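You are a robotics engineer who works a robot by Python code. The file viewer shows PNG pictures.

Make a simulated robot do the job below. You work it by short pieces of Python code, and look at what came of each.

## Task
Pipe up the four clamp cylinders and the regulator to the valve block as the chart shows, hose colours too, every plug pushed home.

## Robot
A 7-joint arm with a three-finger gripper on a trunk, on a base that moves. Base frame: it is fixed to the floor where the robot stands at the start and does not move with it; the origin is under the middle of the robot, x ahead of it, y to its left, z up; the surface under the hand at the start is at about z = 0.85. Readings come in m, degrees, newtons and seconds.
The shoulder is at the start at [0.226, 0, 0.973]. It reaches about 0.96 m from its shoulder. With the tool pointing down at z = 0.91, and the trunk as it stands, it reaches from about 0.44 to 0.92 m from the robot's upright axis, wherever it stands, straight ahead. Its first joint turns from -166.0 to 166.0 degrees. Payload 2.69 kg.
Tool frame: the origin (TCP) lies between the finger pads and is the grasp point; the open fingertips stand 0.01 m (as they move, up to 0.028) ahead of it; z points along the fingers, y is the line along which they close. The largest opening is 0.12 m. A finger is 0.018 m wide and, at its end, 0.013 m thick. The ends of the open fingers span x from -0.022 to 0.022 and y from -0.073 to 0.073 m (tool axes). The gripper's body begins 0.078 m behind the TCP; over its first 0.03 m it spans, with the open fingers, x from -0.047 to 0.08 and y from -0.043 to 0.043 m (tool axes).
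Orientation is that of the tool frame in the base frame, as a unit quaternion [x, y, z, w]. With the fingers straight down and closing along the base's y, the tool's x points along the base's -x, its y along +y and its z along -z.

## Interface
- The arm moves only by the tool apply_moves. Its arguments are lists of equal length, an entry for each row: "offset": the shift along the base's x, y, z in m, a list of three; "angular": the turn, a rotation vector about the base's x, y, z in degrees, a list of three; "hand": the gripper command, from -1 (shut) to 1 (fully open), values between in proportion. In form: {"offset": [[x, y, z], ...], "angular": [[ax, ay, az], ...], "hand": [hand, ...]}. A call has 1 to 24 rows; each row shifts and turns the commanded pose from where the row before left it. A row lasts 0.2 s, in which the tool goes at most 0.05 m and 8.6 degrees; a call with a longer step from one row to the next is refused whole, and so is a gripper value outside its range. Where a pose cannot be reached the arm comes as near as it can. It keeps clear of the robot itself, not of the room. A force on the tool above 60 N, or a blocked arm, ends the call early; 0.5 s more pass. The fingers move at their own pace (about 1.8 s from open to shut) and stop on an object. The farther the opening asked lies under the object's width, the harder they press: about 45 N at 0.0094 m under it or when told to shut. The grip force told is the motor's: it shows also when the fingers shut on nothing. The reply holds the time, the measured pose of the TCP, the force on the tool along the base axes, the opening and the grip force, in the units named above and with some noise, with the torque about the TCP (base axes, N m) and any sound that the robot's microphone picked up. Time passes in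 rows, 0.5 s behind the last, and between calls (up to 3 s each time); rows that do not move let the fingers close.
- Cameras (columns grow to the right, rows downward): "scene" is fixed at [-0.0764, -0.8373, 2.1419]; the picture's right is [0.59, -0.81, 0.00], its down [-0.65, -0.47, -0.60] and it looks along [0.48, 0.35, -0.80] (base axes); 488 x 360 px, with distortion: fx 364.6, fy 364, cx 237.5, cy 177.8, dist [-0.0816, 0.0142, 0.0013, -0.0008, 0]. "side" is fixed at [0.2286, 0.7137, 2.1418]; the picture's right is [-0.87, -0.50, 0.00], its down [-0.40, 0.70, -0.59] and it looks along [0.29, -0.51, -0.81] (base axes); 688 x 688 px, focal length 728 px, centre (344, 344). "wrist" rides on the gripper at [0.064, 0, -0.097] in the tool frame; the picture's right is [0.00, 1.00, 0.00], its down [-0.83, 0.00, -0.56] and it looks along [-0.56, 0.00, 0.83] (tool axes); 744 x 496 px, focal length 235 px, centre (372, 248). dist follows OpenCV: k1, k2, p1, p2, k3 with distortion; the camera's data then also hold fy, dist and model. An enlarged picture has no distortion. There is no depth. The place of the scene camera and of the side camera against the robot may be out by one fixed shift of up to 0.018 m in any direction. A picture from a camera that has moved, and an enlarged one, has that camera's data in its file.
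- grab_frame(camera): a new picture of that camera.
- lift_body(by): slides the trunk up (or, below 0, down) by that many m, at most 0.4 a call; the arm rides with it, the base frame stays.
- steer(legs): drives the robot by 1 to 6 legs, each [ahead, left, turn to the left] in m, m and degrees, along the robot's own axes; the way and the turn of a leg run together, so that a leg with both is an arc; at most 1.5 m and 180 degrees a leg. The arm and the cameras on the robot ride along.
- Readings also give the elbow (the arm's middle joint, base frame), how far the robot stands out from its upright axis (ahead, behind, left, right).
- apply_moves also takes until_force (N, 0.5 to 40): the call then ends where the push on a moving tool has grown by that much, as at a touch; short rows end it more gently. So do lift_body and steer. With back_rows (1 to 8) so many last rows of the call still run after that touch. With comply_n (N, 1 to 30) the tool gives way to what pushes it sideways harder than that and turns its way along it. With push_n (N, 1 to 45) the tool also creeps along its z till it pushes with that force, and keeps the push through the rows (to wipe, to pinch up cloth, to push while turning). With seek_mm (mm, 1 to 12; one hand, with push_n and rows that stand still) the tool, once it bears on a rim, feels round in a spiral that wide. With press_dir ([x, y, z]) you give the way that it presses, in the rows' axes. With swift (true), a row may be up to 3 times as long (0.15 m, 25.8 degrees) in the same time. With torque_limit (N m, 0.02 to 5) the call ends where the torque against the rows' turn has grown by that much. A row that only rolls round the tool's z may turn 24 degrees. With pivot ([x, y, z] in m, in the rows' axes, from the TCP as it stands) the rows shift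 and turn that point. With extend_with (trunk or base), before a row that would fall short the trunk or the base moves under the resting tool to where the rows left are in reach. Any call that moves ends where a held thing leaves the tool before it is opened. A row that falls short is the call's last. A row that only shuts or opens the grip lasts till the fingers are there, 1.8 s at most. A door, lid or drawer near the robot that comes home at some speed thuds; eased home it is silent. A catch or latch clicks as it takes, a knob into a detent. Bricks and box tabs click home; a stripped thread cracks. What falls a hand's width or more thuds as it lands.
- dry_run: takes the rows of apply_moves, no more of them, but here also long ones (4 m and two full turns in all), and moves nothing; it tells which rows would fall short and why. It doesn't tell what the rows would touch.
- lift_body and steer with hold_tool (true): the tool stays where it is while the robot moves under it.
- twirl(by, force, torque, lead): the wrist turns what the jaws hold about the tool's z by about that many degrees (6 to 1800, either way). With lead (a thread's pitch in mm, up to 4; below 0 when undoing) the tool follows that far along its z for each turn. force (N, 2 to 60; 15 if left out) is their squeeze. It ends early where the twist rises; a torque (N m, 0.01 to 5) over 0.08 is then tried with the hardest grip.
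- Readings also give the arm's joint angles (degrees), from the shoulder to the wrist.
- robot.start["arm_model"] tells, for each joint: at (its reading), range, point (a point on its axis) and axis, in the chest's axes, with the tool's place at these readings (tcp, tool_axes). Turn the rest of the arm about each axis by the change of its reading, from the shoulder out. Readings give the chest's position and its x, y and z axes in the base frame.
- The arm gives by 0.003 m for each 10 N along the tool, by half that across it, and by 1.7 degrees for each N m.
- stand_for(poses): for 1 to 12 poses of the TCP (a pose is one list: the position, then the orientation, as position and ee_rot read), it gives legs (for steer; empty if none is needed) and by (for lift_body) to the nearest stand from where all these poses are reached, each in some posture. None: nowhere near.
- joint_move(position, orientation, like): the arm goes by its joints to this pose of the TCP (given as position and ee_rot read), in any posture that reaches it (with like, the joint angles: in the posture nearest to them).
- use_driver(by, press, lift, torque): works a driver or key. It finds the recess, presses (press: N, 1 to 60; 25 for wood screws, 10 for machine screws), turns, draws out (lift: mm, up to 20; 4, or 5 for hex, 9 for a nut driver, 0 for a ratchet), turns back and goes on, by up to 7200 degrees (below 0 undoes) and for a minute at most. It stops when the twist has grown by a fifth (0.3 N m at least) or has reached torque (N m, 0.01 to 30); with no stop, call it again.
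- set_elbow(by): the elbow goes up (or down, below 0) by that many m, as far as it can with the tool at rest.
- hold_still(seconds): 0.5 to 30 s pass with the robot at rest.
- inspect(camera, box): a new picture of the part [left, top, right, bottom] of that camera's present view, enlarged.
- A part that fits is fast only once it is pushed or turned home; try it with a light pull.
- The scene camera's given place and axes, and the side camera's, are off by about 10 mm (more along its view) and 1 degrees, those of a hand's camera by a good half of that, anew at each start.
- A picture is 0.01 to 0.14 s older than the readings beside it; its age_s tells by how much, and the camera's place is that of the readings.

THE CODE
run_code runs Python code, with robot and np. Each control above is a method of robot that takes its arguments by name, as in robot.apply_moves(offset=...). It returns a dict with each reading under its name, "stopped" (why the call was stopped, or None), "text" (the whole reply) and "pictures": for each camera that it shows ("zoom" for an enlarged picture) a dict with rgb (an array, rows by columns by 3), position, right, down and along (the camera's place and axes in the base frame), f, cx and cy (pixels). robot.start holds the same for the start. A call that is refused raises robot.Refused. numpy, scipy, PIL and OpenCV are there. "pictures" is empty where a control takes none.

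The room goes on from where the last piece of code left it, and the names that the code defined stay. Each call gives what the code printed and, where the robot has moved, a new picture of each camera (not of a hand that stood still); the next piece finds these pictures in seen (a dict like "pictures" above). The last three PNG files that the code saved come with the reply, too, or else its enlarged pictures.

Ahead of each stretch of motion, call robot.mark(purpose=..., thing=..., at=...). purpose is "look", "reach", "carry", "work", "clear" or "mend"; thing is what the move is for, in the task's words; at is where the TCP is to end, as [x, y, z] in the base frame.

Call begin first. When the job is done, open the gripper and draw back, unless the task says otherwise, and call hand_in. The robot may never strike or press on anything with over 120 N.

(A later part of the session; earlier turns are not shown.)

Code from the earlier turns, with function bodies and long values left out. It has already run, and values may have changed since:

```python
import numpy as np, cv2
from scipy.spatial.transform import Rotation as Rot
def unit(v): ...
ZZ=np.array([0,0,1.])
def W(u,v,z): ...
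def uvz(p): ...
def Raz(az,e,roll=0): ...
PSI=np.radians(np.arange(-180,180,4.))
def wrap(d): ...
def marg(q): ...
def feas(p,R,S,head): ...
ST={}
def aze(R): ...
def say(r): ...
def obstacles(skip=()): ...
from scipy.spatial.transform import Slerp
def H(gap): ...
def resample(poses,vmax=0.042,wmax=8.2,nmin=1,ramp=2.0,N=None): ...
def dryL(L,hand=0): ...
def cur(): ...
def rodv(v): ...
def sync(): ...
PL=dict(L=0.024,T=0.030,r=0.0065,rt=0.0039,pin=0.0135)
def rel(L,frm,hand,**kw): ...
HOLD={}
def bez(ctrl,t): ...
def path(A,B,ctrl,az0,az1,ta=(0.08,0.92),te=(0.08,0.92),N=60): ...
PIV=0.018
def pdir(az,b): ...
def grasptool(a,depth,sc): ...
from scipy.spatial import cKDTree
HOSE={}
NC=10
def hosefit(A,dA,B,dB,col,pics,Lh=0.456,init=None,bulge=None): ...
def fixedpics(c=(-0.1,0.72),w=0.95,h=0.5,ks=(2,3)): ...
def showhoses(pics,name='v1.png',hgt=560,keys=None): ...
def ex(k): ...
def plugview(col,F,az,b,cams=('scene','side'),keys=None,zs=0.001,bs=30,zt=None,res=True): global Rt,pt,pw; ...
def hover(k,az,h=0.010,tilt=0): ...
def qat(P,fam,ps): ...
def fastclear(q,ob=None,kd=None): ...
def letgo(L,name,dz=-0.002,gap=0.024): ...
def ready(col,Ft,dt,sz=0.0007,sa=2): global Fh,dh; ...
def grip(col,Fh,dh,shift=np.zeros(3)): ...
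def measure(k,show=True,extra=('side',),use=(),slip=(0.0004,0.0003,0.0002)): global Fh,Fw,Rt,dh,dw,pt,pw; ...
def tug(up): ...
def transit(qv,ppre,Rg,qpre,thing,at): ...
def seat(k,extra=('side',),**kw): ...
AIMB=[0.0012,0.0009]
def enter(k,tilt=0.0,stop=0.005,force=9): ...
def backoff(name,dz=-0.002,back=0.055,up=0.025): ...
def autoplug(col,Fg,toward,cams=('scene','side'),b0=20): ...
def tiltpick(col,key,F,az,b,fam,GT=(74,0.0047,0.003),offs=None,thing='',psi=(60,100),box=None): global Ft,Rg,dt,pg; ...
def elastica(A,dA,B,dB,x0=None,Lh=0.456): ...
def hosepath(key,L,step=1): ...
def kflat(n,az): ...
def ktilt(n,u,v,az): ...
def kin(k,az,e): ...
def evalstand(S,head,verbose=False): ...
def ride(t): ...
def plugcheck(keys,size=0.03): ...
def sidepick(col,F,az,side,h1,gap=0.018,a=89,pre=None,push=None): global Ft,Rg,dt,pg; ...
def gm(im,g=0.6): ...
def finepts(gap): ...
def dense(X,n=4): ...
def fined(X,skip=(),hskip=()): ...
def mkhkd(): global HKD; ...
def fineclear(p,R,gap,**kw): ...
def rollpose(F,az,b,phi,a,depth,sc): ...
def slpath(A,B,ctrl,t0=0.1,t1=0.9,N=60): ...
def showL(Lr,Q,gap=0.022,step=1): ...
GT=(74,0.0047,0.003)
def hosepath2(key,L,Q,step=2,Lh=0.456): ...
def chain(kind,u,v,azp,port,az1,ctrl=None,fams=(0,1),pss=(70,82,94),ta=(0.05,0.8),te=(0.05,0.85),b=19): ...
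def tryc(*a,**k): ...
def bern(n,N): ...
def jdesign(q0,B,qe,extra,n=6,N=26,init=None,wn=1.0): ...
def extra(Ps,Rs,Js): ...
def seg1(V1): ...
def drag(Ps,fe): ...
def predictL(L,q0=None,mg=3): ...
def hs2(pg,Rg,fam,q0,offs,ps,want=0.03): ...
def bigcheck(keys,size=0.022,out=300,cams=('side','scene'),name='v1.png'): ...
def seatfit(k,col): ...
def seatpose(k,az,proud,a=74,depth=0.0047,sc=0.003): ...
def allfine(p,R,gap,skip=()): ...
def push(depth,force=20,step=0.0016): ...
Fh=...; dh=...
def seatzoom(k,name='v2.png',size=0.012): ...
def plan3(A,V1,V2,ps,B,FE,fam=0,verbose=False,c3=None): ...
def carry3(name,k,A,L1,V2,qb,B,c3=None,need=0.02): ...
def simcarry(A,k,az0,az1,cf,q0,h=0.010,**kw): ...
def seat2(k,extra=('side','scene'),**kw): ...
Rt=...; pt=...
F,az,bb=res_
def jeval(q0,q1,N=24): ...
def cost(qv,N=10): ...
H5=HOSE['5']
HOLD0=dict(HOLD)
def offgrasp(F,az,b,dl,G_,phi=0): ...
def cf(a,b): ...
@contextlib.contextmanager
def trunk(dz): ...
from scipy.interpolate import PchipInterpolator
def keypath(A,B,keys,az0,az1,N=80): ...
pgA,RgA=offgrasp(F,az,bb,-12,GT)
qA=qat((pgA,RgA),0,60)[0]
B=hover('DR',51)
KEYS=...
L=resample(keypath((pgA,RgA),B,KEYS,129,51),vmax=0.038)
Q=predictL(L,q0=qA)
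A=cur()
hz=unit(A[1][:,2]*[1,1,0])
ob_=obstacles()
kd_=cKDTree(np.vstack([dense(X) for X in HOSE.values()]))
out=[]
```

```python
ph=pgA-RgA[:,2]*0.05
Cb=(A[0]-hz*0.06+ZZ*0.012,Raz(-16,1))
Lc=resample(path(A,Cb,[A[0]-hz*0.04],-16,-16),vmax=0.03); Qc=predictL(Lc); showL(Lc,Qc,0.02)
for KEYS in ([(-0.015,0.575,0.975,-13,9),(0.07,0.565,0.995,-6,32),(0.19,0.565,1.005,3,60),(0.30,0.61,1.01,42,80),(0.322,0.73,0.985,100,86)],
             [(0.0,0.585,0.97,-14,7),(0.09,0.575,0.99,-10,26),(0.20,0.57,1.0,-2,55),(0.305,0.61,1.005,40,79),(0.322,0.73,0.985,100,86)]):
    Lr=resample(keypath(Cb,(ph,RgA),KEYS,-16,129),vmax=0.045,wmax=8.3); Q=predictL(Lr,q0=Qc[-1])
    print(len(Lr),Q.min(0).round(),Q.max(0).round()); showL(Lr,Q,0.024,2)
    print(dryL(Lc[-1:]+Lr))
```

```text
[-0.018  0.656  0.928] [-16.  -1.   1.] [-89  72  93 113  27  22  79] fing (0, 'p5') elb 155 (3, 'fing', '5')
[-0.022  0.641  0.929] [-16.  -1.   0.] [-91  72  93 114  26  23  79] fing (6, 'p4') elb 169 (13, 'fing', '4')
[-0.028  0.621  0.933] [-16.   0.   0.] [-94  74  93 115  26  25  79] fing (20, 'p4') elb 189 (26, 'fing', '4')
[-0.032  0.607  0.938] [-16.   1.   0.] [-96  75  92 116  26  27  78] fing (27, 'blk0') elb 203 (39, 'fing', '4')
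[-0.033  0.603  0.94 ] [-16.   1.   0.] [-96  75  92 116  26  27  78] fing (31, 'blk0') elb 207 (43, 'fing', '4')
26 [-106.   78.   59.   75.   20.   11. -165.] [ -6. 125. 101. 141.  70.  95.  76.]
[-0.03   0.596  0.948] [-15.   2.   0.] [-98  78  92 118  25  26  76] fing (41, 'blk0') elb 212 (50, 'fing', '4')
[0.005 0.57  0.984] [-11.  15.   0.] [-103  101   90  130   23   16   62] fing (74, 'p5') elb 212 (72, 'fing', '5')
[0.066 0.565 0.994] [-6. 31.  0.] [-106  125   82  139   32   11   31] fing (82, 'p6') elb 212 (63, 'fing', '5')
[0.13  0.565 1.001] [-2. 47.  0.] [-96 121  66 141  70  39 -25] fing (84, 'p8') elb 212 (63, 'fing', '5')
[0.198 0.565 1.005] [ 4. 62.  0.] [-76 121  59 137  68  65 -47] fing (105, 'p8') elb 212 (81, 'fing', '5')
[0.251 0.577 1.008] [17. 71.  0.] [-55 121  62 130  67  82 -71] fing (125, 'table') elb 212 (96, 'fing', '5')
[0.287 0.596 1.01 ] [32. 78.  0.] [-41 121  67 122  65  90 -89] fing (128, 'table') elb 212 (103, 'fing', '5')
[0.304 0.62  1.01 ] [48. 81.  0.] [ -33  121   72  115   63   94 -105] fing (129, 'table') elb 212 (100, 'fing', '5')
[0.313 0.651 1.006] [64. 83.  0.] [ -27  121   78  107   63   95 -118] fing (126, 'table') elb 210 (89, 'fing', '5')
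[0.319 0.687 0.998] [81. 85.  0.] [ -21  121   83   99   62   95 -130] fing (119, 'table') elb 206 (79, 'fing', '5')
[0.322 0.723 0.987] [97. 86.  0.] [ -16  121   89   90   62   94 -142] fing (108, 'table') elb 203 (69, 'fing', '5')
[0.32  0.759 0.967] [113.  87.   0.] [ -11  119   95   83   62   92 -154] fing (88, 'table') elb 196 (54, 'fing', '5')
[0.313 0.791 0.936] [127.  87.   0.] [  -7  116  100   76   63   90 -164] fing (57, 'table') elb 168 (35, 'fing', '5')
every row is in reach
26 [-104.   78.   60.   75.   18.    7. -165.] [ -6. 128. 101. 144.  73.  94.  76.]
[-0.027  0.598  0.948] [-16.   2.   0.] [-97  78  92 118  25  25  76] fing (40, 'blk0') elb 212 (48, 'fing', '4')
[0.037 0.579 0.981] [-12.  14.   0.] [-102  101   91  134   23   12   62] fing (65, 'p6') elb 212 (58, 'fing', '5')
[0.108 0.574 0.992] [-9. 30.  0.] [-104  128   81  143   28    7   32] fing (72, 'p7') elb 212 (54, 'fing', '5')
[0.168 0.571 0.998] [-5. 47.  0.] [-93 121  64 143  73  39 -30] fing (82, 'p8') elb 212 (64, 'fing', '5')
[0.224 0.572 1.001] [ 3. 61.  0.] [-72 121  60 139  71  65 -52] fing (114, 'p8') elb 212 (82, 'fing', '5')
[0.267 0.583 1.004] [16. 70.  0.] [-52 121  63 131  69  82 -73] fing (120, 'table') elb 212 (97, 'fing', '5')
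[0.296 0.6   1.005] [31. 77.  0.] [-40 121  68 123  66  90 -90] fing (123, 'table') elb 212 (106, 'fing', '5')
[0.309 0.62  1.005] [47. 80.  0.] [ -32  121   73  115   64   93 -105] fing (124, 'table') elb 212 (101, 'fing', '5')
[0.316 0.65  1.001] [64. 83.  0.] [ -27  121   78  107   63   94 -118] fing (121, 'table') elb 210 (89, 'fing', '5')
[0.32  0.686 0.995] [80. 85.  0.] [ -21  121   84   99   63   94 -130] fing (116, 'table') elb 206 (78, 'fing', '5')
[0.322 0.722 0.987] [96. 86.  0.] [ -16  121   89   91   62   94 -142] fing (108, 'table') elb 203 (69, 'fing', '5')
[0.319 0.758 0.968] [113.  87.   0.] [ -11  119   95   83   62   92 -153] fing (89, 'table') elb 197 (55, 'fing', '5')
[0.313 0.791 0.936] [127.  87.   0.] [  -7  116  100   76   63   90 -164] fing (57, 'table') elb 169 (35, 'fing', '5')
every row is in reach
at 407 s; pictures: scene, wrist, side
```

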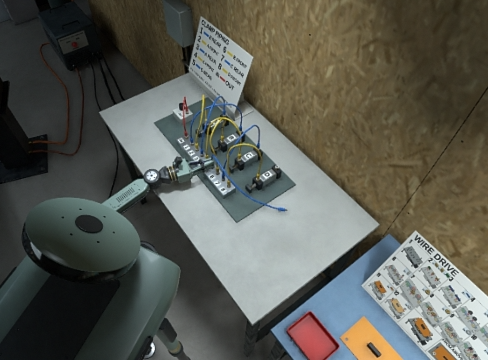

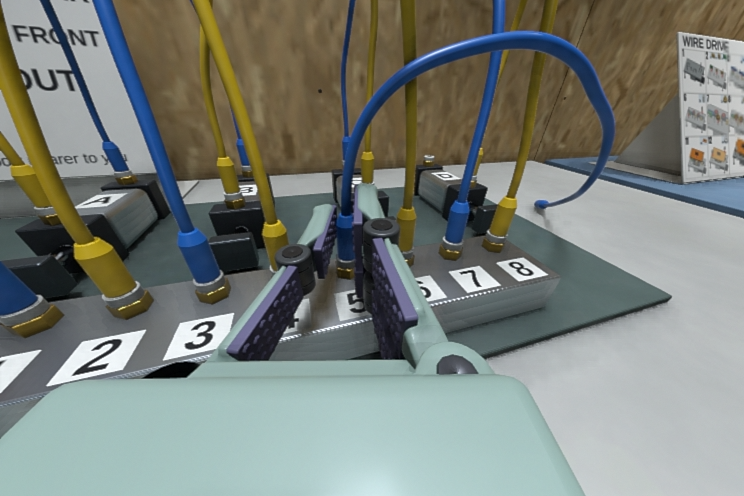

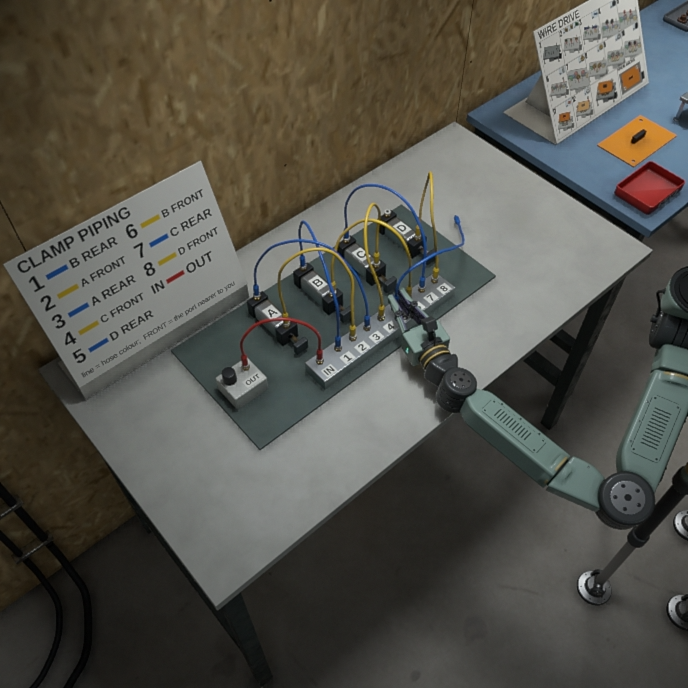

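```python
A=cur()
Cb=(W(0.21,0.565,1.005),Raz(5,63))
KEYS=[tuple(uvz(A[0]-hz*0.04+ZZ*0.004))+(-16,0),(-0.032,0.595,0.948,-15,5),(-0.005,0.573,0.972,-12,17),(0.07,0.565,0.992,-5,36)]
Lc=resample(keypath(A,Cb,KEYS,-16,5),vmax=0.04); Qc=predictL(Lc); print(len(Lc)); showL(Lc,Qc,0.02)
t_=dryL(Lc); print(t_)
if 'every row' in t_:
    r=letgo(Lc,'blue hose at valve port 5',dz=-0.0012,gap=0.02)
    print(seatfit('5','b'))
    res_=autoplug('b',F-pdir(az,bb)*0.013,W(0.22,0.68,0.9),b0=18)
```

```text
12
[-0.02   0.652  0.928] [-16.  -1.   1.] [-89  72  93 114  27  22  79] fing (-1, 'p5') elb 159 (5, 'fing', '5')
[-0.027  0.625  0.932] [-16.  -0.   1.] [-93  73  93 115  26  25  79] fing (17, 'p4') elb 185 (23, 'fing', '4')
[-0.032  0.594  0.949] [-15.   5.   0.] [-98  82  92 119  25  25  74] fing (42, 'blk0') elb 212 (54, 'fing', '4')
[-0.017  0.577  0.965] [-13.  13.   0.] [-100   94   92  124   24   21   66] fing (64, 'blk0') elb 212 (71, 'fing', '5')
[0.006 0.571 0.977] [-11.  20.   0.] [-102  107   91  130   22   17   59] fing (72, 'p5') elb 212 (71, 'fing', '5')
[0.034 0.567 0.985] [-8. 28.  0.] [-104  120   88  134   19   13   51] fing (78, 'p6') elb 212 (69, 'fing', '5')
[0.065 0.565 0.991] [-5. 35.  0.] [-104  124   80  138   50   17   11] fing (81, 'p7') elb 212 (64, 'fing', '5')
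[0.098 0.565 0.996] [-3. 42.  0.] [-101  121   71  140   68   30  -16] fing (80, 'p8') elb 212 (61, 'fing', '5')
[0.135 0.565 1.   ] [ 0. 49.  0.] [-94 121  65 141  71  44 -30] fing (84, 'p8') elb 212 (62, 'fing', '5')
[0.172 0.565 1.003] [ 3. 56.  0.] [-84 121  61 139  70  56 -41] fing (94, 'p8') elb 212 (71, 'fing', '5')
[0.201 0.565 1.005] [ 4. 61.  0.] [-76 121  59 138  69  65 -48] fing (107, 'p8') elb 212 (81, 'fing', '5')
[0.21  0.565 1.005] [ 5. 63.  0.] [-73 121  59 137  68  67 -51] fing (113, 'p8') elb 212 (85, 'fing', '5')
every row is in reach
t 412.1 uvz [0.2114 0.5652 1.0056] az/e/roll [ 5.1 63.1  0.2] F [-1.3  0.6 -0.3] gap 0.0201 grip 0.0 q [-59 101  55 137  79  90 -58] S [0.302 0.208 1.018] stop: None ["joints allow a turn about the tool's z of: [230.0, -120.0]"]
(array([ 0.2, -0.1,  0.6]), [75, 75])
scene [0.326 0.811 0.856] 141 379
side [0.326 0.812 0.856] 145 245
plug [0.3263 0.8108 0.8557] az 141.6 tilt 19.1 low mm -0.4 n [93, 59] cost 6.7
at 412 s; pictures: scene, wrist, side, v2.png
```

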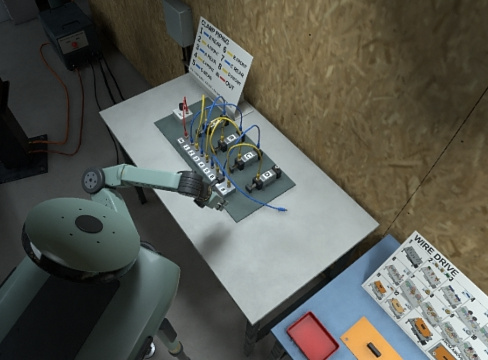

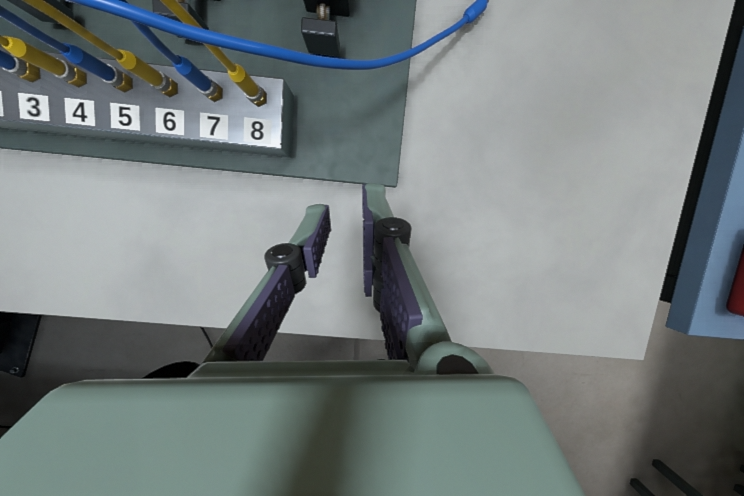

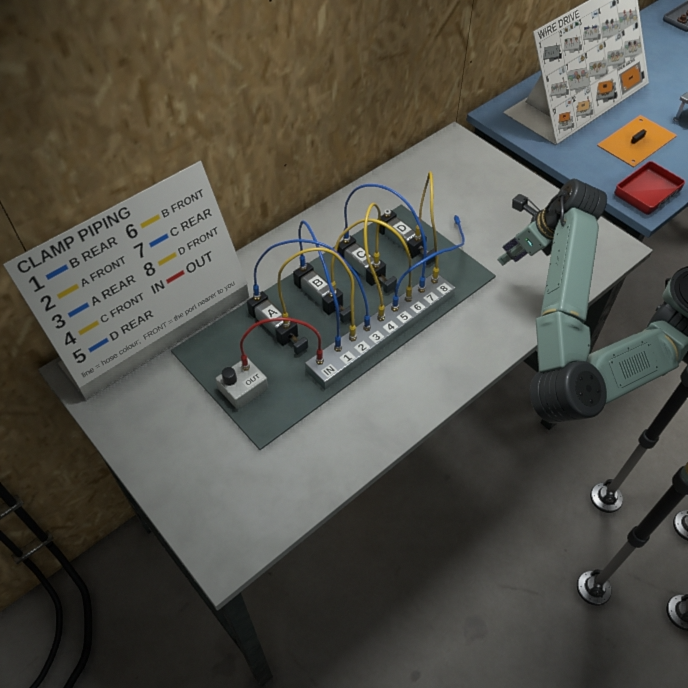

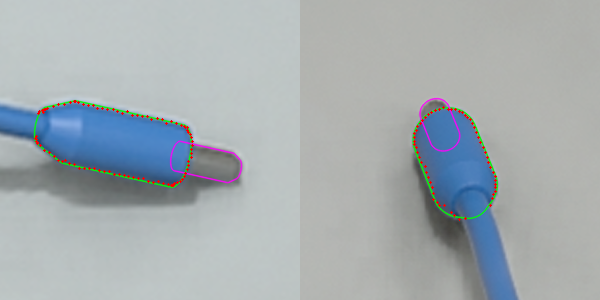

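```python
F,az,bb=res_
DL=-13.0
pgA,RgA=offgrasp(F,az,bb,DL,GT); ph=pgA-RgA[:,2]*0.04
A=cur()
KEYS=[(0.295,0.615,1.005,42,79),(0.32,0.73,0.98,100,86)]
Lr=resample(keypath(A,(ph,RgA),KEYS,5,129),vmax=0.045,wmax=8.3); Q=predictL(Lr)
print(len(Lr),Q.min(0).round(),Q.max(0).round()); showL(Lr,Q,0.027,3)
t_=dryL(Lr+[(pgA,RgA)]); print(t_)
if 'every row' in t_:
    robot.mark(purpose='reach',thing='free plug of the blue hose from port 5',at=pgA.tolist())
    r=rel(Lr,A,H(0.027))
    F,az,bb=plugview('b',F,az,bb,cams=(),bs=1.0,zs=0.0001,res=False)
```

```text
18 [ -58.  102.   55.   76.   62.   89. -164.] [ -6. 121. 101. 136.  78.  94. -60.]
[0.217 0.567 1.006] [ 7. 64.  0.] [-58 102  55 136  78  91 -60] fing (114, 'p8') elb 213 (86, 'fing', '5')
[0.271 0.592 1.005] [26. 74.  0.] [-43 115  64 126  71  93 -85] fing (123, 'table') elb 213 (95, 'fing', '5')
[0.3   0.627 1.004] [49. 80.  0.] [ -33  121   73  114   65   93 -105] fing (124, 'plate') elb 212 (91, 'fing', '5')
[0.314 0.672 0.997] [73. 84.  0.] [ -24  121   81  103   63   94 -124] fing (117, 'table') elb 208 (78, 'fing', '5')
[0.32  0.723 0.982] [97. 86.  0.] [ -16  121   90   91   62   93 -142] fing (104, 'table') elb 203 (64, 'fing', '5')
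[0.315 0.777 0.942] [121.  87.   0.] [  -9  117   99   80   63   90 -159] fing (63, 'table') elb 177 (36, 'fing', '5')
every row is in reach
t 416.1 uvz [0.3119 0.7973 0.9196] az/e/roll [128.4  86.8   0.2] F [-0.2  0.3 -0.4] gap 0.0275 grip 0.0 q [  -7  110   96   76   70   93 -166] S [0.302 0.207 1.026] stop: None ["joints allow a turn about the tool's z of: [340.0, -10.0]"]
plug [0.3232 0.8097 0.856 ] az 141.9 tilt 18.5 low mm -0.0 n [85] cost 4.0
at 416 s; pictures: scene, wrist, side, v1.png
```

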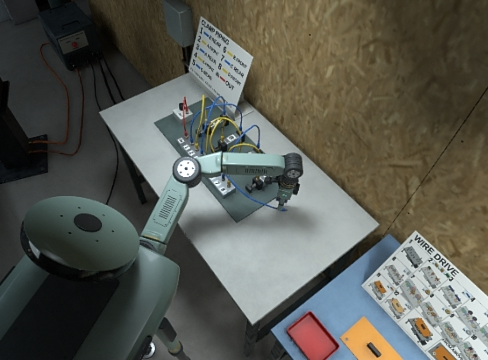

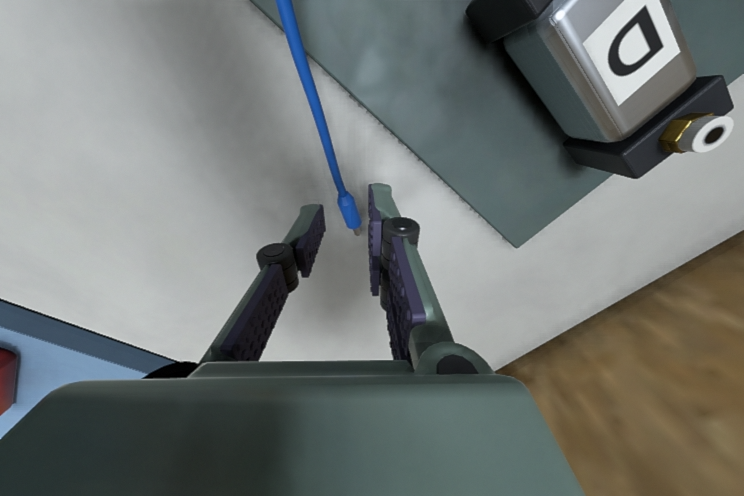

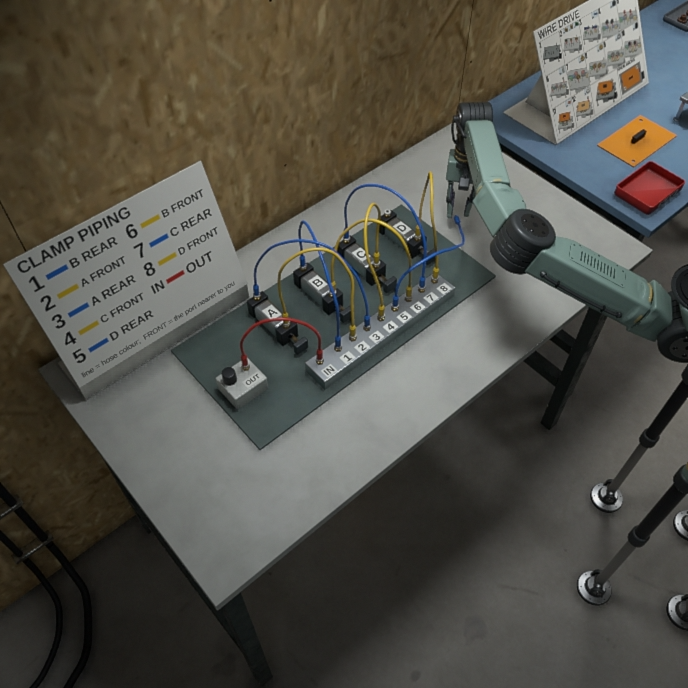

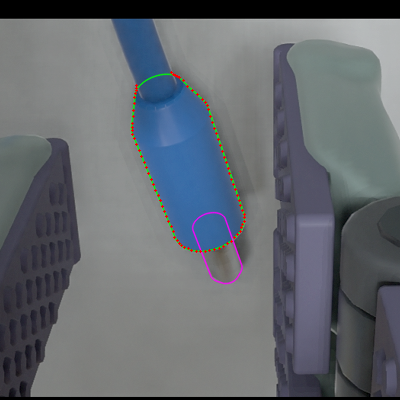

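```python
DL=131.3-az
pg,Rg=offgrasp(F,az,bb,DL,GT); Ft,dt=grasptool(*GT)
print(uvz(pg),np.round(aze(Rg),1),{k:(float(v[0]),v[1]) for k,v in fineclear(pg,Rg,0.0275).items()})
sl=Slerp([0,1],Rot.from_matrix([Rt,Rg])); ax_=-Rg[:,2]; h0=(pt-pg)@ax_
P=[(bez([pt,pg+ax_*h0*0.6,pg+ax_*h0*0.4,pg],t),sl(min(1,t*1.6)).as_matrix()) for t in np.linspace(0,1,30)]
L=resample(P,vmax=0.012,wmax=6,ramp=2.5); print(len(L))
r=rel(L,(pt,Rt),H(0.027),until_force=5)
Fe=Rg.T@(F-pg); de=Rg.T@pdir(az,bb)
ready('b',Fe,de,sz=0.0004,sa=1.5)
C=Fh-dh*0.012; print('barrel centre',(C*1000).round(1),'wanted',((Ft-dt*0.012)*1000).round(1),PIV)
```

```text
[0.30682232 0.79254461 0.88113463] [131.3  87.5   0. ] {'fp': (2.8, 'table'), 'fh': (3.9, 'table'), 'th': (3.4, 'table'), 'fprox': (22.0, 'h5'), 'tprox': (15.1, 'h5')}
6
t 418.3 uvz [0.309  0.7943 0.8828] az/e/roll [131.2  87.6  -0.5] F [ 0.4 -0.4 -0.3] gap 0.0275 grip 0.1 q [  -8  108   98   79   71   89 -170] S [0.302 0.207 1.026] stop: None ["joints allow a turn about the tool's z of: [340.0, 0.0]"]
in tool mm [-23.5   2.9  24.4] pitch 17.4 yaw 9.9 n 79 cost 6.6
wanted [-24.7   2.1  24.1]
barrel centre [-12.2   0.9  20.8] wanted [-13.3   0.   20.8] 0.018
at 418 s; pictures: scene, wrist, side, v1.png
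```

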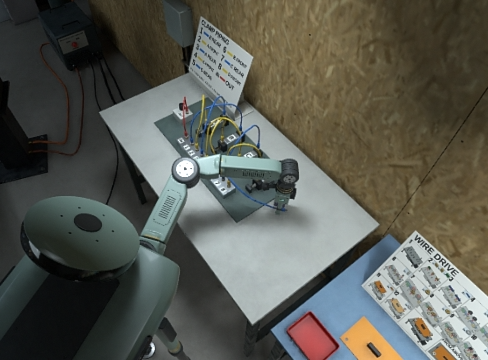

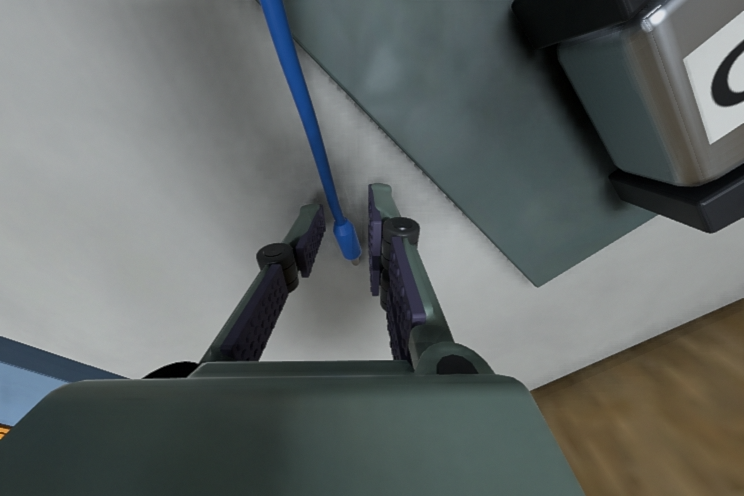

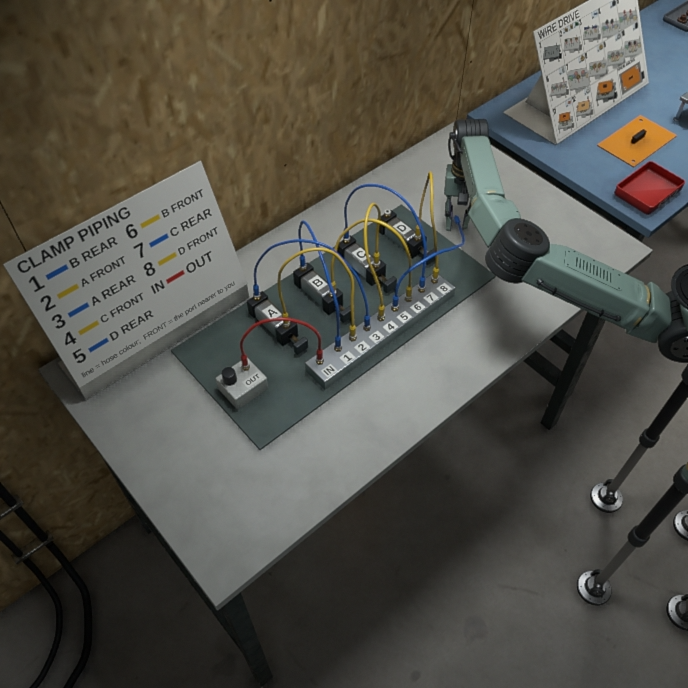

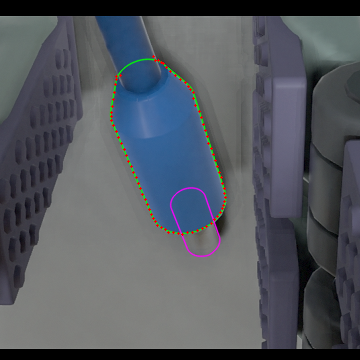

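```python
HOLD.pop('x',None)
r=grip('b',Fh,dh,shift=np.array([0.0012,0.0003,0.0005]))
print(HOLD['F'],HOLD['d'])
```

```text
t 419.6 uvz [0.3067 0.7928 0.8824] az/e/roll [131.2  87.6  -0.5] F [ 0.1 -0.3  0. ] gap 0.0132 grip 44.8 q [  -8  108   98   79   71   89 -170] S [0.302 0.207 1.026] stop: None ['mean force: [-0.27, -0.29, -0.28]', "joints allow a turn about the tool's z of: [340.0, 0.0]"]
in tool mm [-25.   -0.1  23.9] pitch 15.9 yaw -1.3 n 46 cost 6.1
[-2.49946914e-02 -8.17111068e-05  2.38943182e-02] [-0.96133678 -0.02279337  0.27443041]
at 420 s; pictures: scene, wrist, side, v1.png
```

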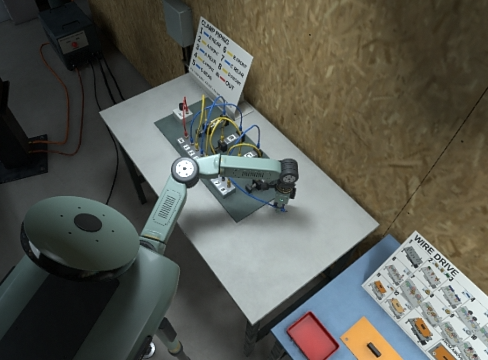

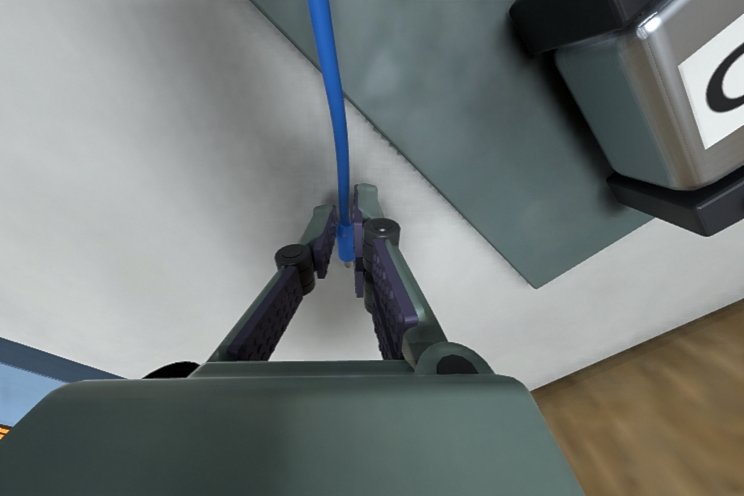

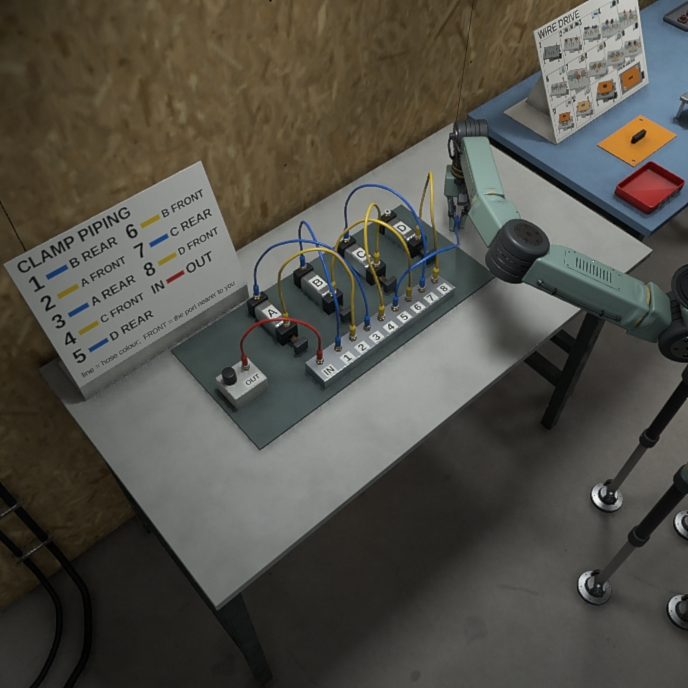

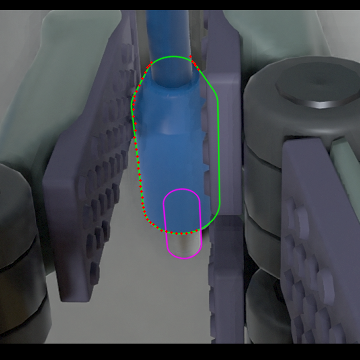

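```python
HOSE.pop('5'); mkhkd()
A=cur(); B=hover('DR',51)
T=(W(0.245,0.745,1.12),Raz(36,22))
KEYS=[(0.307,0.775,0.925,120,86),(0.30,0.74,0.985,82,76),(0.28,0.72,1.045,48,57),(0.26,0.725,1.095,36,35)]
La=resample(keypath(A,T,KEYS,131,36),vmax=0.038); Qa=predictL(La)
K2=[(0.222,0.81,1.122,43,17),(0.193,0.87,1.08,49,16),(0.181,0.886,1.01,51,16)]
Lb=resample(keypath(T,B,K2,36,51),vmax=0.035); Qb=predictL(Lb,q0=Qa[-1])
L=La+Lb; Q=np.vstack([Qa,Qb]); print(len(La),len(Lb),Q.min(0).round(),Q.max(0).round()); showL(L,Q,0.013,3); Xs=hosepath2('5',L,Q,step=3)
print(dryL(La,-1)); print(dryL(L,-1))
```

```text
18 10 [ -29.  107.   72.   79.   70.   90. -168.] [ -9. 121. 105. 122. 145. 100. -97.]
[0.307 0.789 0.891] [129.  87.  -0.] [  -9  108   97   79   71   90 -168] fing (12, 'table') elb 127 (58, 'cam', '8')
[0.306 0.761 0.949] [108.  83.  -0.] [ -10  113   92   83   70   96 -149] fing (69, 'table') elb 171 (52, 'cam', '8')
[0.301 0.742 0.981] [84. 77. -0.] [ -12  117   89   89   73  100 -130] fing (99, 'table') elb 202 (59, 'cam', '8')
[0.291 0.726 1.016] [62. 67. -0.] [ -17  121   85   98   79  100 -113] fing (102, 'pDF') elb 211 (82, 'cam', '8')
[0.276 0.72  1.057] [44. 52. -0.] [ -24  121   76  110   93  100 -101] fing (113, 'pDF') elb 215 (87, 'fing', '8')
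[0.255 0.73  1.105] [36. 30. -0.] [-29 121  73 121 114  99 -98] fing (129, 'pDF') elb 217 (62, 'fing', '8')
[0.243 0.753 1.121] [37. 21.  0.] [-28 121  76 121 124  99 -99] fing (130, 'pDF') elb 217 (43, 'fing', '8')
[0.211 0.836 1.114] [46. 16.  0.] [ -17  120   90  104  133   98 -100] fing (124, 'pDF') elb 209 (37, 'fing', '8')
[0.183 0.884 1.036] [51. 16.  1.] [ -11  112  100   94  141   96 -104] body (70, 'pDF') elb 146 (34, 'body', '8')
[0.18  0.885 0.97 ] [51. 16.  1.] [ -10  107  105   95  145   96 -110] fing (25, 'pDR') elb 106 (31, 'body', '8')
0 [0.31 0.79 0.89] [129.  87.] top 1.037 bend 3.6 over [('6', -1), ('7', 14), ('8', 4)] hand 25 fore 89 others (58, 'cam', '8')
3 [0.31 0.76 0.95] [108.  83.] top 1.073 bend 3.2 over [('6', -3), ('7', 21), ('8', -10)] hand 32 fore 115 others (52, 'cam', '8')
6 [0.3  0.74 0.98] [84. 77.] top 1.088 bend 2.9 over [('6', -77), ('7', 5), ('8', -38)] hand 46 fore 152 others (59, 'cam', '8')
9 [0.29 0.73 1.02] [62. 67.] top 1.105 bend 2.7 over [('6', -77), ('7', 12), ('8', -25)] hand 65 fore 181 others (82, 'cam', '8')
12 [0.28 0.72 1.06] [44. 52.] top 1.132 bend 3.0 over [('6', -74), ('7', 31), ('8', 1)] hand 82 fore 196 others (87, 'fing', '8')
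15 [0.25 0.73 1.1 ] [36. 30.] top 1.172 bend 3.8 over [('6', -66), ('7', 71), ('8', 39)] hand 89 fore 201 others (62, 'fing', '8')
18 [0.24 0.75 1.12] [37. 21.] top 1.186 bend 4.2 over [('6', -56), ('7', 83), ('8', 51)] hand 89 fore 201 others (43, 'fing', '8')
21 [0.21 0.84 1.11] [46. 16.] top 1.181 bend 4.3 over [('6', -68), ('7', 60)] hand 86 fore 198 others (37, 'fing', '8')
24 [0.18 0.88 1.04] [51. 16.] top 1.135 bend 3.5 over [('6', -77), ('7', 21)] hand 78 fore 185 others (34, 'body', '8')
27 [0.18 0.89 0.97] [51. 16.] top 1.103 bend 3.4 over [('6', -87), ('7', -3)] hand 73 fore 177 others (31, 'body', '8')
every row is in reach
every row is in reach
at 420 s; pictures: scene, wrist, side
```

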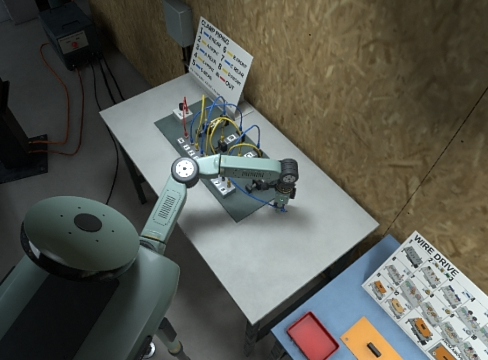

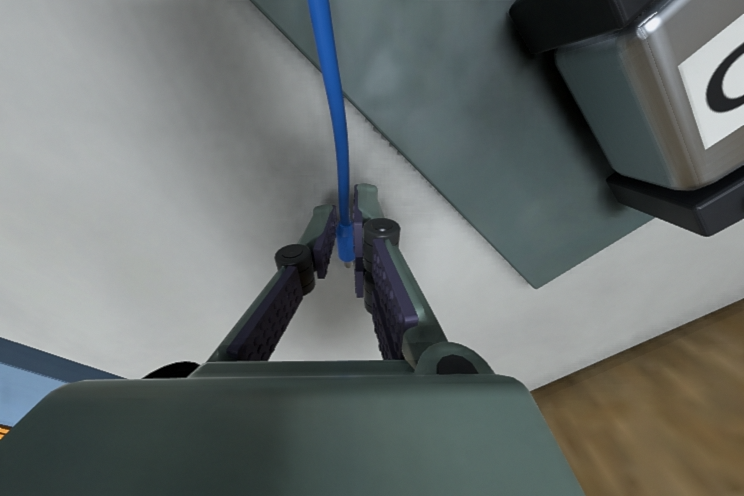

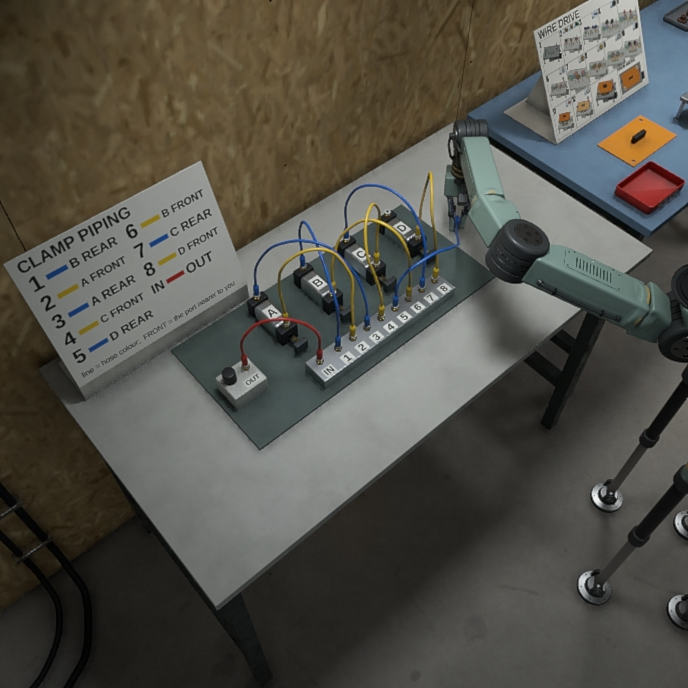

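```python
robot.mark(purpose='carry',thing='blue hose from port 5 to D REAR',at=B[0].tolist())
r=rel(La,A,-1)
pics=fixedpics((0.11,0.76),0.42,0.3,ks=(3,4))
p_,R_=cur(); d=R_@HOLD['d']
X0=elastica(*ex('5'),p_+R_@HOLD['F']-d*PL['T'],-d)[0]
HOSE['5']=hosefit(*ex('5'),p_+R_@HOLD['F']-d*PL['T'],-d,'b',pics,init=X0[np.linspace(0,len(X0)-1,NC).round().astype(int)][2:-2])
for k,a_,b_,c_ in (('6','6','BF','y'),('7','7','CR','b'),('8','8','DF','y')):
    X=HOSE[k]; HOSE[k]=hosefit(*ex(a_),*ex(b_),c_,pics,init=X[np.linspace(0,len(X)-1,NC).round().astype(int)][2:-2])
for k in ('5','6','7','8'): print(k,np.array([uvz(x) for x in HOSE[k][::5]]).round(3).tolist())
showhoses(pics,keys=('5','6','7','8'))
H5=HOSE.pop('5'); mkhkd()
```

```text
t 423.7 uvz [0.2457 0.7438 1.1188] az/e/roll [35.8 22.2  0. ] F [-1.  -0.9 -0.9] gap 0.0132 grip 44.7 q [-28 116  73 122 127 103 -96] S [0.301 0.207 1.026] stop: None ["joints allow a turn about the tool's z of: [270.0, -80.0]"]
5 [[-0.009, 0.682, 0.933], [-0.005, 0.68, 0.983], [0.01, 0.673, 1.031], [0.034, 0.676, 1.075], [0.063, 0.694, 1.112], [0.095, 0.717, 1.145], [0.132, 0.738, 1.17], [0.18, 0.756, 1.181], [0.222, 0.762, 1.163], [0.237, 0.757, 1.116]]
6 [[0.032, 0.682, 0.933], [0.027, 0.683, 0.984], [0.012, 0.677, 1.033], [-0.002, 0.679, 1.082], [-0.014, 0.708, 1.118], [-0.037, 0.753, 1.122], [-0.071, 0.777, 1.094], [-0.087, 0.79, 1.048], [-0.088, 0.796, 0.996], [-0.093, 0.794, 0.946]]
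7 [[0.073, 0.682, 0.933], [0.077, 0.687, 0.984], [0.083, 0.702, 1.032], [0.082, 0.729, 1.074], [0.075, 0.769, 1.104], [0.063, 0.818, 1.109], [0.048, 0.86, 1.088], [0.039, 0.888, 1.047], [0.037, 0.897, 0.996], [0.038, 0.896, 0.946]]
8 [[0.114, 0.682, 0.933], [0.11, 0.684, 0.983], [0.101, 0.687, 1.033], [0.097, 0.696, 1.082], [0.111, 0.72, 1.121], [0.144, 0.757, 1.127], [0.17, 0.783, 1.096], [0.176, 0.794, 1.047], [0.171, 0.795, 0.996], [0.168, 0.793, 0.946]]
at 424 s; pictures: scene, wrist, side, v1.png
```

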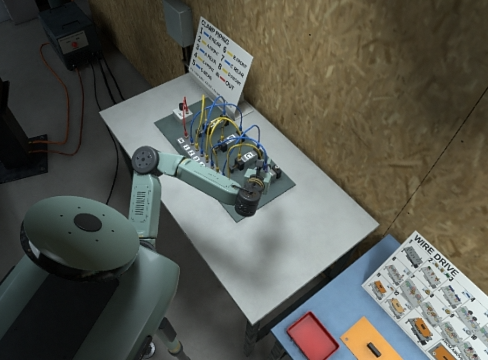

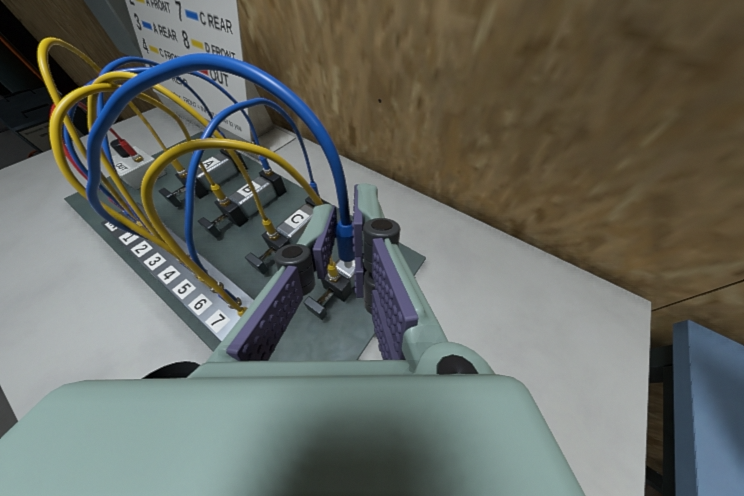

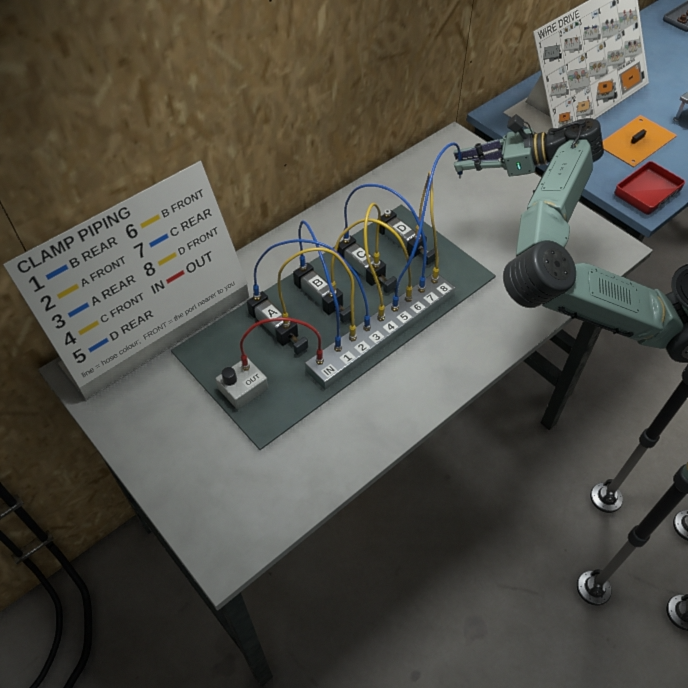

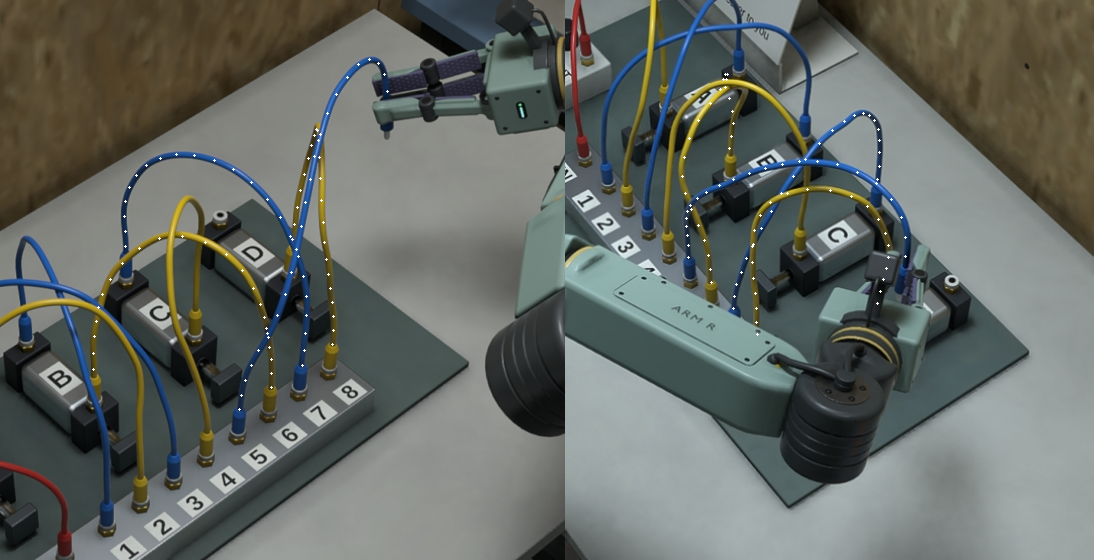

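```python
A=cur()
Lb=resample(keypath(A,B,K2,36,51),vmax=0.033); print(dryL(Lb,-1))
r=rel(Lb,A,-1)
measure('DR',extra=('side','scene'))
```

```text
every row is in reach
t 426.3 uvz [0.1782 0.886  0.9713] az/e/roll [50.8 15.9  1.4] F [ 1.1  0.2 -0.2] gap 0.0132 grip 44.8 q [ -10  107  104   95  146   96 -109] S [0.301 0.207 1.027] stop: None ["joints allow a turn about the tool's z of: [290.0, -70.0]"]
resect ['DR'] E [ 1.2  2.4 -0.2 -0.8  0.4 -0.1] res 0.1
slip mm [0.08 0.06 0.02] pitch 15.5 yaw -1.4 n [34]
tool [0.1807 0.8852 0.9694] [50.8 15.9  1.5] tip-port [ 0.8 -0.2  9.3] face-port [ 0.7 -0.1 22.5] dir [ 0.006 -0.004 -1.   ]
at 427 s; pictures: scene, wrist, side, v1.png
```

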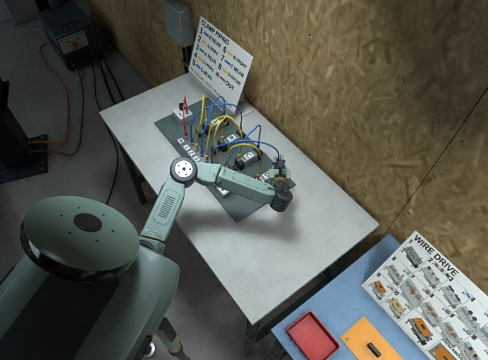

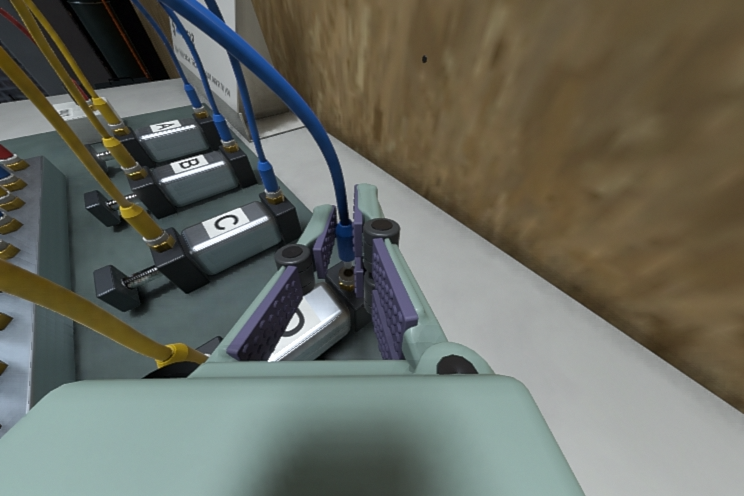

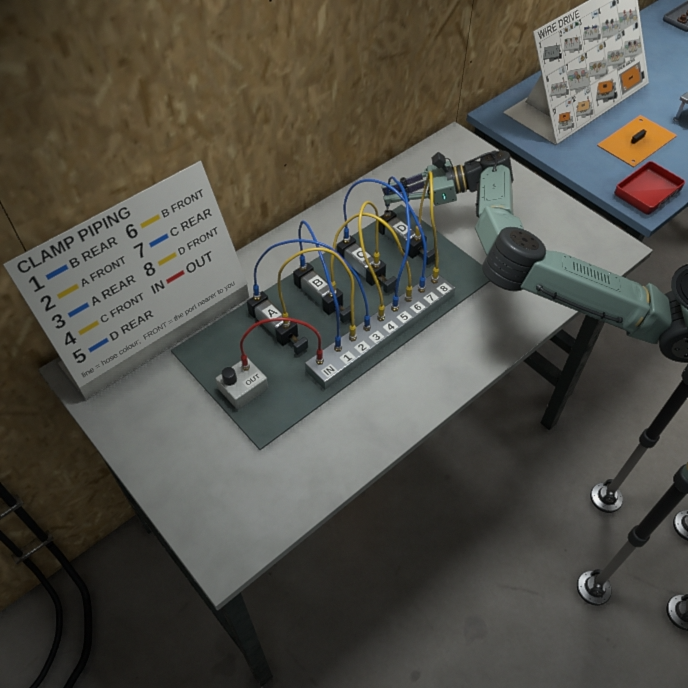

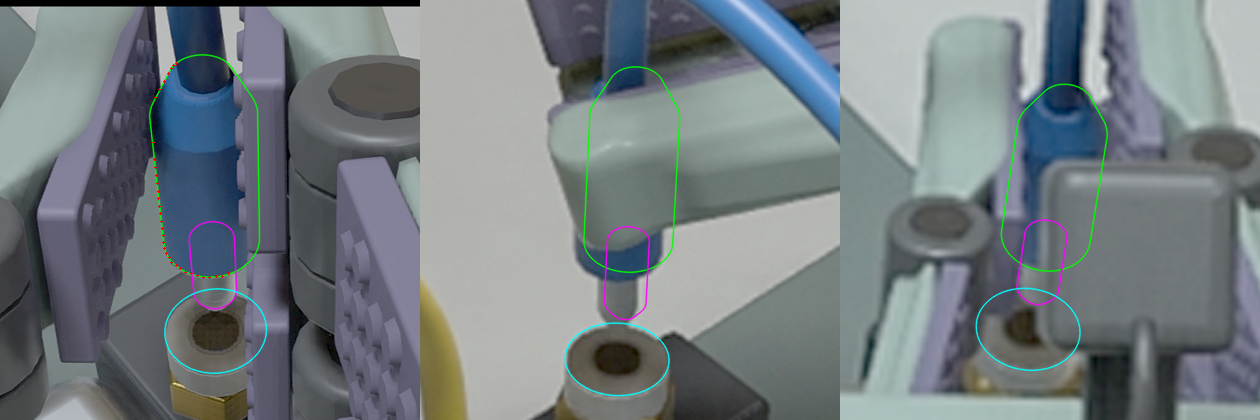

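```python
print(AIMB)
measure('DR',extra=('side','scene'),use=('side',),slip=(0.002,0.0005,0.002))
```

```text
[0.0008, 0.0009]
resect ['DR'] E [ 1.3  2.3 -0.2 -0.7  0.4 -0.1] res 0.1
slip mm [-0.91 -0.18  1.52] pitch 14.9 yaw -1.2 n [38, 16]
tool [0.1805 0.8853 0.9697] [50.8 15.9  1.5] tip-port [-0.1  0.4  8.2] face-port [-0.3  0.5 21.4] dir [ 0.016 -0.008 -1.   ]
at 430 s; pictures: v1.png
```

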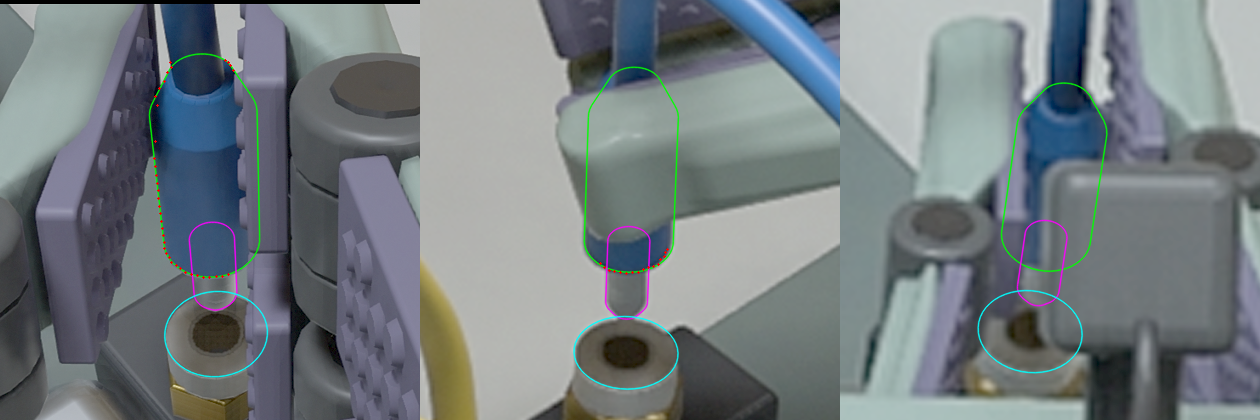

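```python
AIMB0=list(AIMB); AIMB=[0.0,0.0]
r=enter('DR')
AIMB=AIMB0
if not r['stopped']:
    f=uvz(r['contact_force']); lat=np.clip(W(f[0],f[1],0)*0.00025,-0.001,0.001) if np.hypot(f[0],f[1])>2 else np.zeros(3)
    n=14; offs=[(-ZZ*0.0018+(lat/3 if i<3 else 0)).tolist() for i in range(n)]+[[0,0,0]]*2
    r=say(robot.apply_moves(offset=offs,angular=[[0,0,0]]*len(offs),hand=[-1]*len(offs),until_force=18)); sync()
    if r['stopped'] and 'as much as was asked' in r['stopped']:
        fz=r['contact_force'][2]; r=tug(float(np.clip((fz+3.5)/1700,0.002,0.006)))
measure('DR',extra=('side','scene'),slip=(0.002,0.0005,0.002),use=('side',))
seatzoom('DR')
```

```text
{}
t 431.6 uvz [0.1802 0.8852 0.9541] az/e/roll [50.9 14.5  1.3] F [-1.3 -1.8  5.5] gap 0.0132 grip 44.8 q [ -10  105  106   96  148   97 -111] S [0.301 0.207 1.027] stop: None ["joints allow a turn about the tool's z of: [290.0, -70.0]"]
t 434.5 uvz [0.1797 0.8847 0.9493] az/e/roll [50.9 14.1  1.5] F [ 0.2 -0.7  4.5] gap 0.0132 grip 44.7 q [  -8  107  110   96  146   96 -114] S [0.302 0.205 1.027] stop: stopped in row 12: the force on the tool changed by as much as was asked; the commanded pose now lies on the row's line, as far along as the tool got ["joints allow a turn about the tool's z of: [300.0, -70.0]", 'heard: snap', "stopped in row 12: the force on the tool changed by as much as was asked; the commanded pose now lies on the row's line, as far along as the tool got"]
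t 435.3 uvz [0.1793 0.8849 0.9496] az/e/roll [50.9 14.8  1.4] F [ 0.3 -0.6 -5.9] gap 0.0132 grip 44.6 q [  -9  108  109   96  146   95 -114] S [0.302 0.207 1.027] stop: None ['mean force: [-0.05, 0.1, -4.26]', "joints allow a turn about the tool's z of: [300.0, -70.0]"]
resect [] E [0. 0. 0. 0. 0. 0.] res None
slip mm [-0.88 -0.2   1.49] pitch 15.3 yaw -1.6 n [38, 11]
tool [0.18   0.8847 0.9503] [50.9 14.9  1.6] tip-port [ -1.5   0.2 -10.8] face-port [-1.4  0.2  2.4] dir [-0.006  0.004 -1.   ]
at 435 s; pictures: scene, wrist, side, v1.png, v2.png
```

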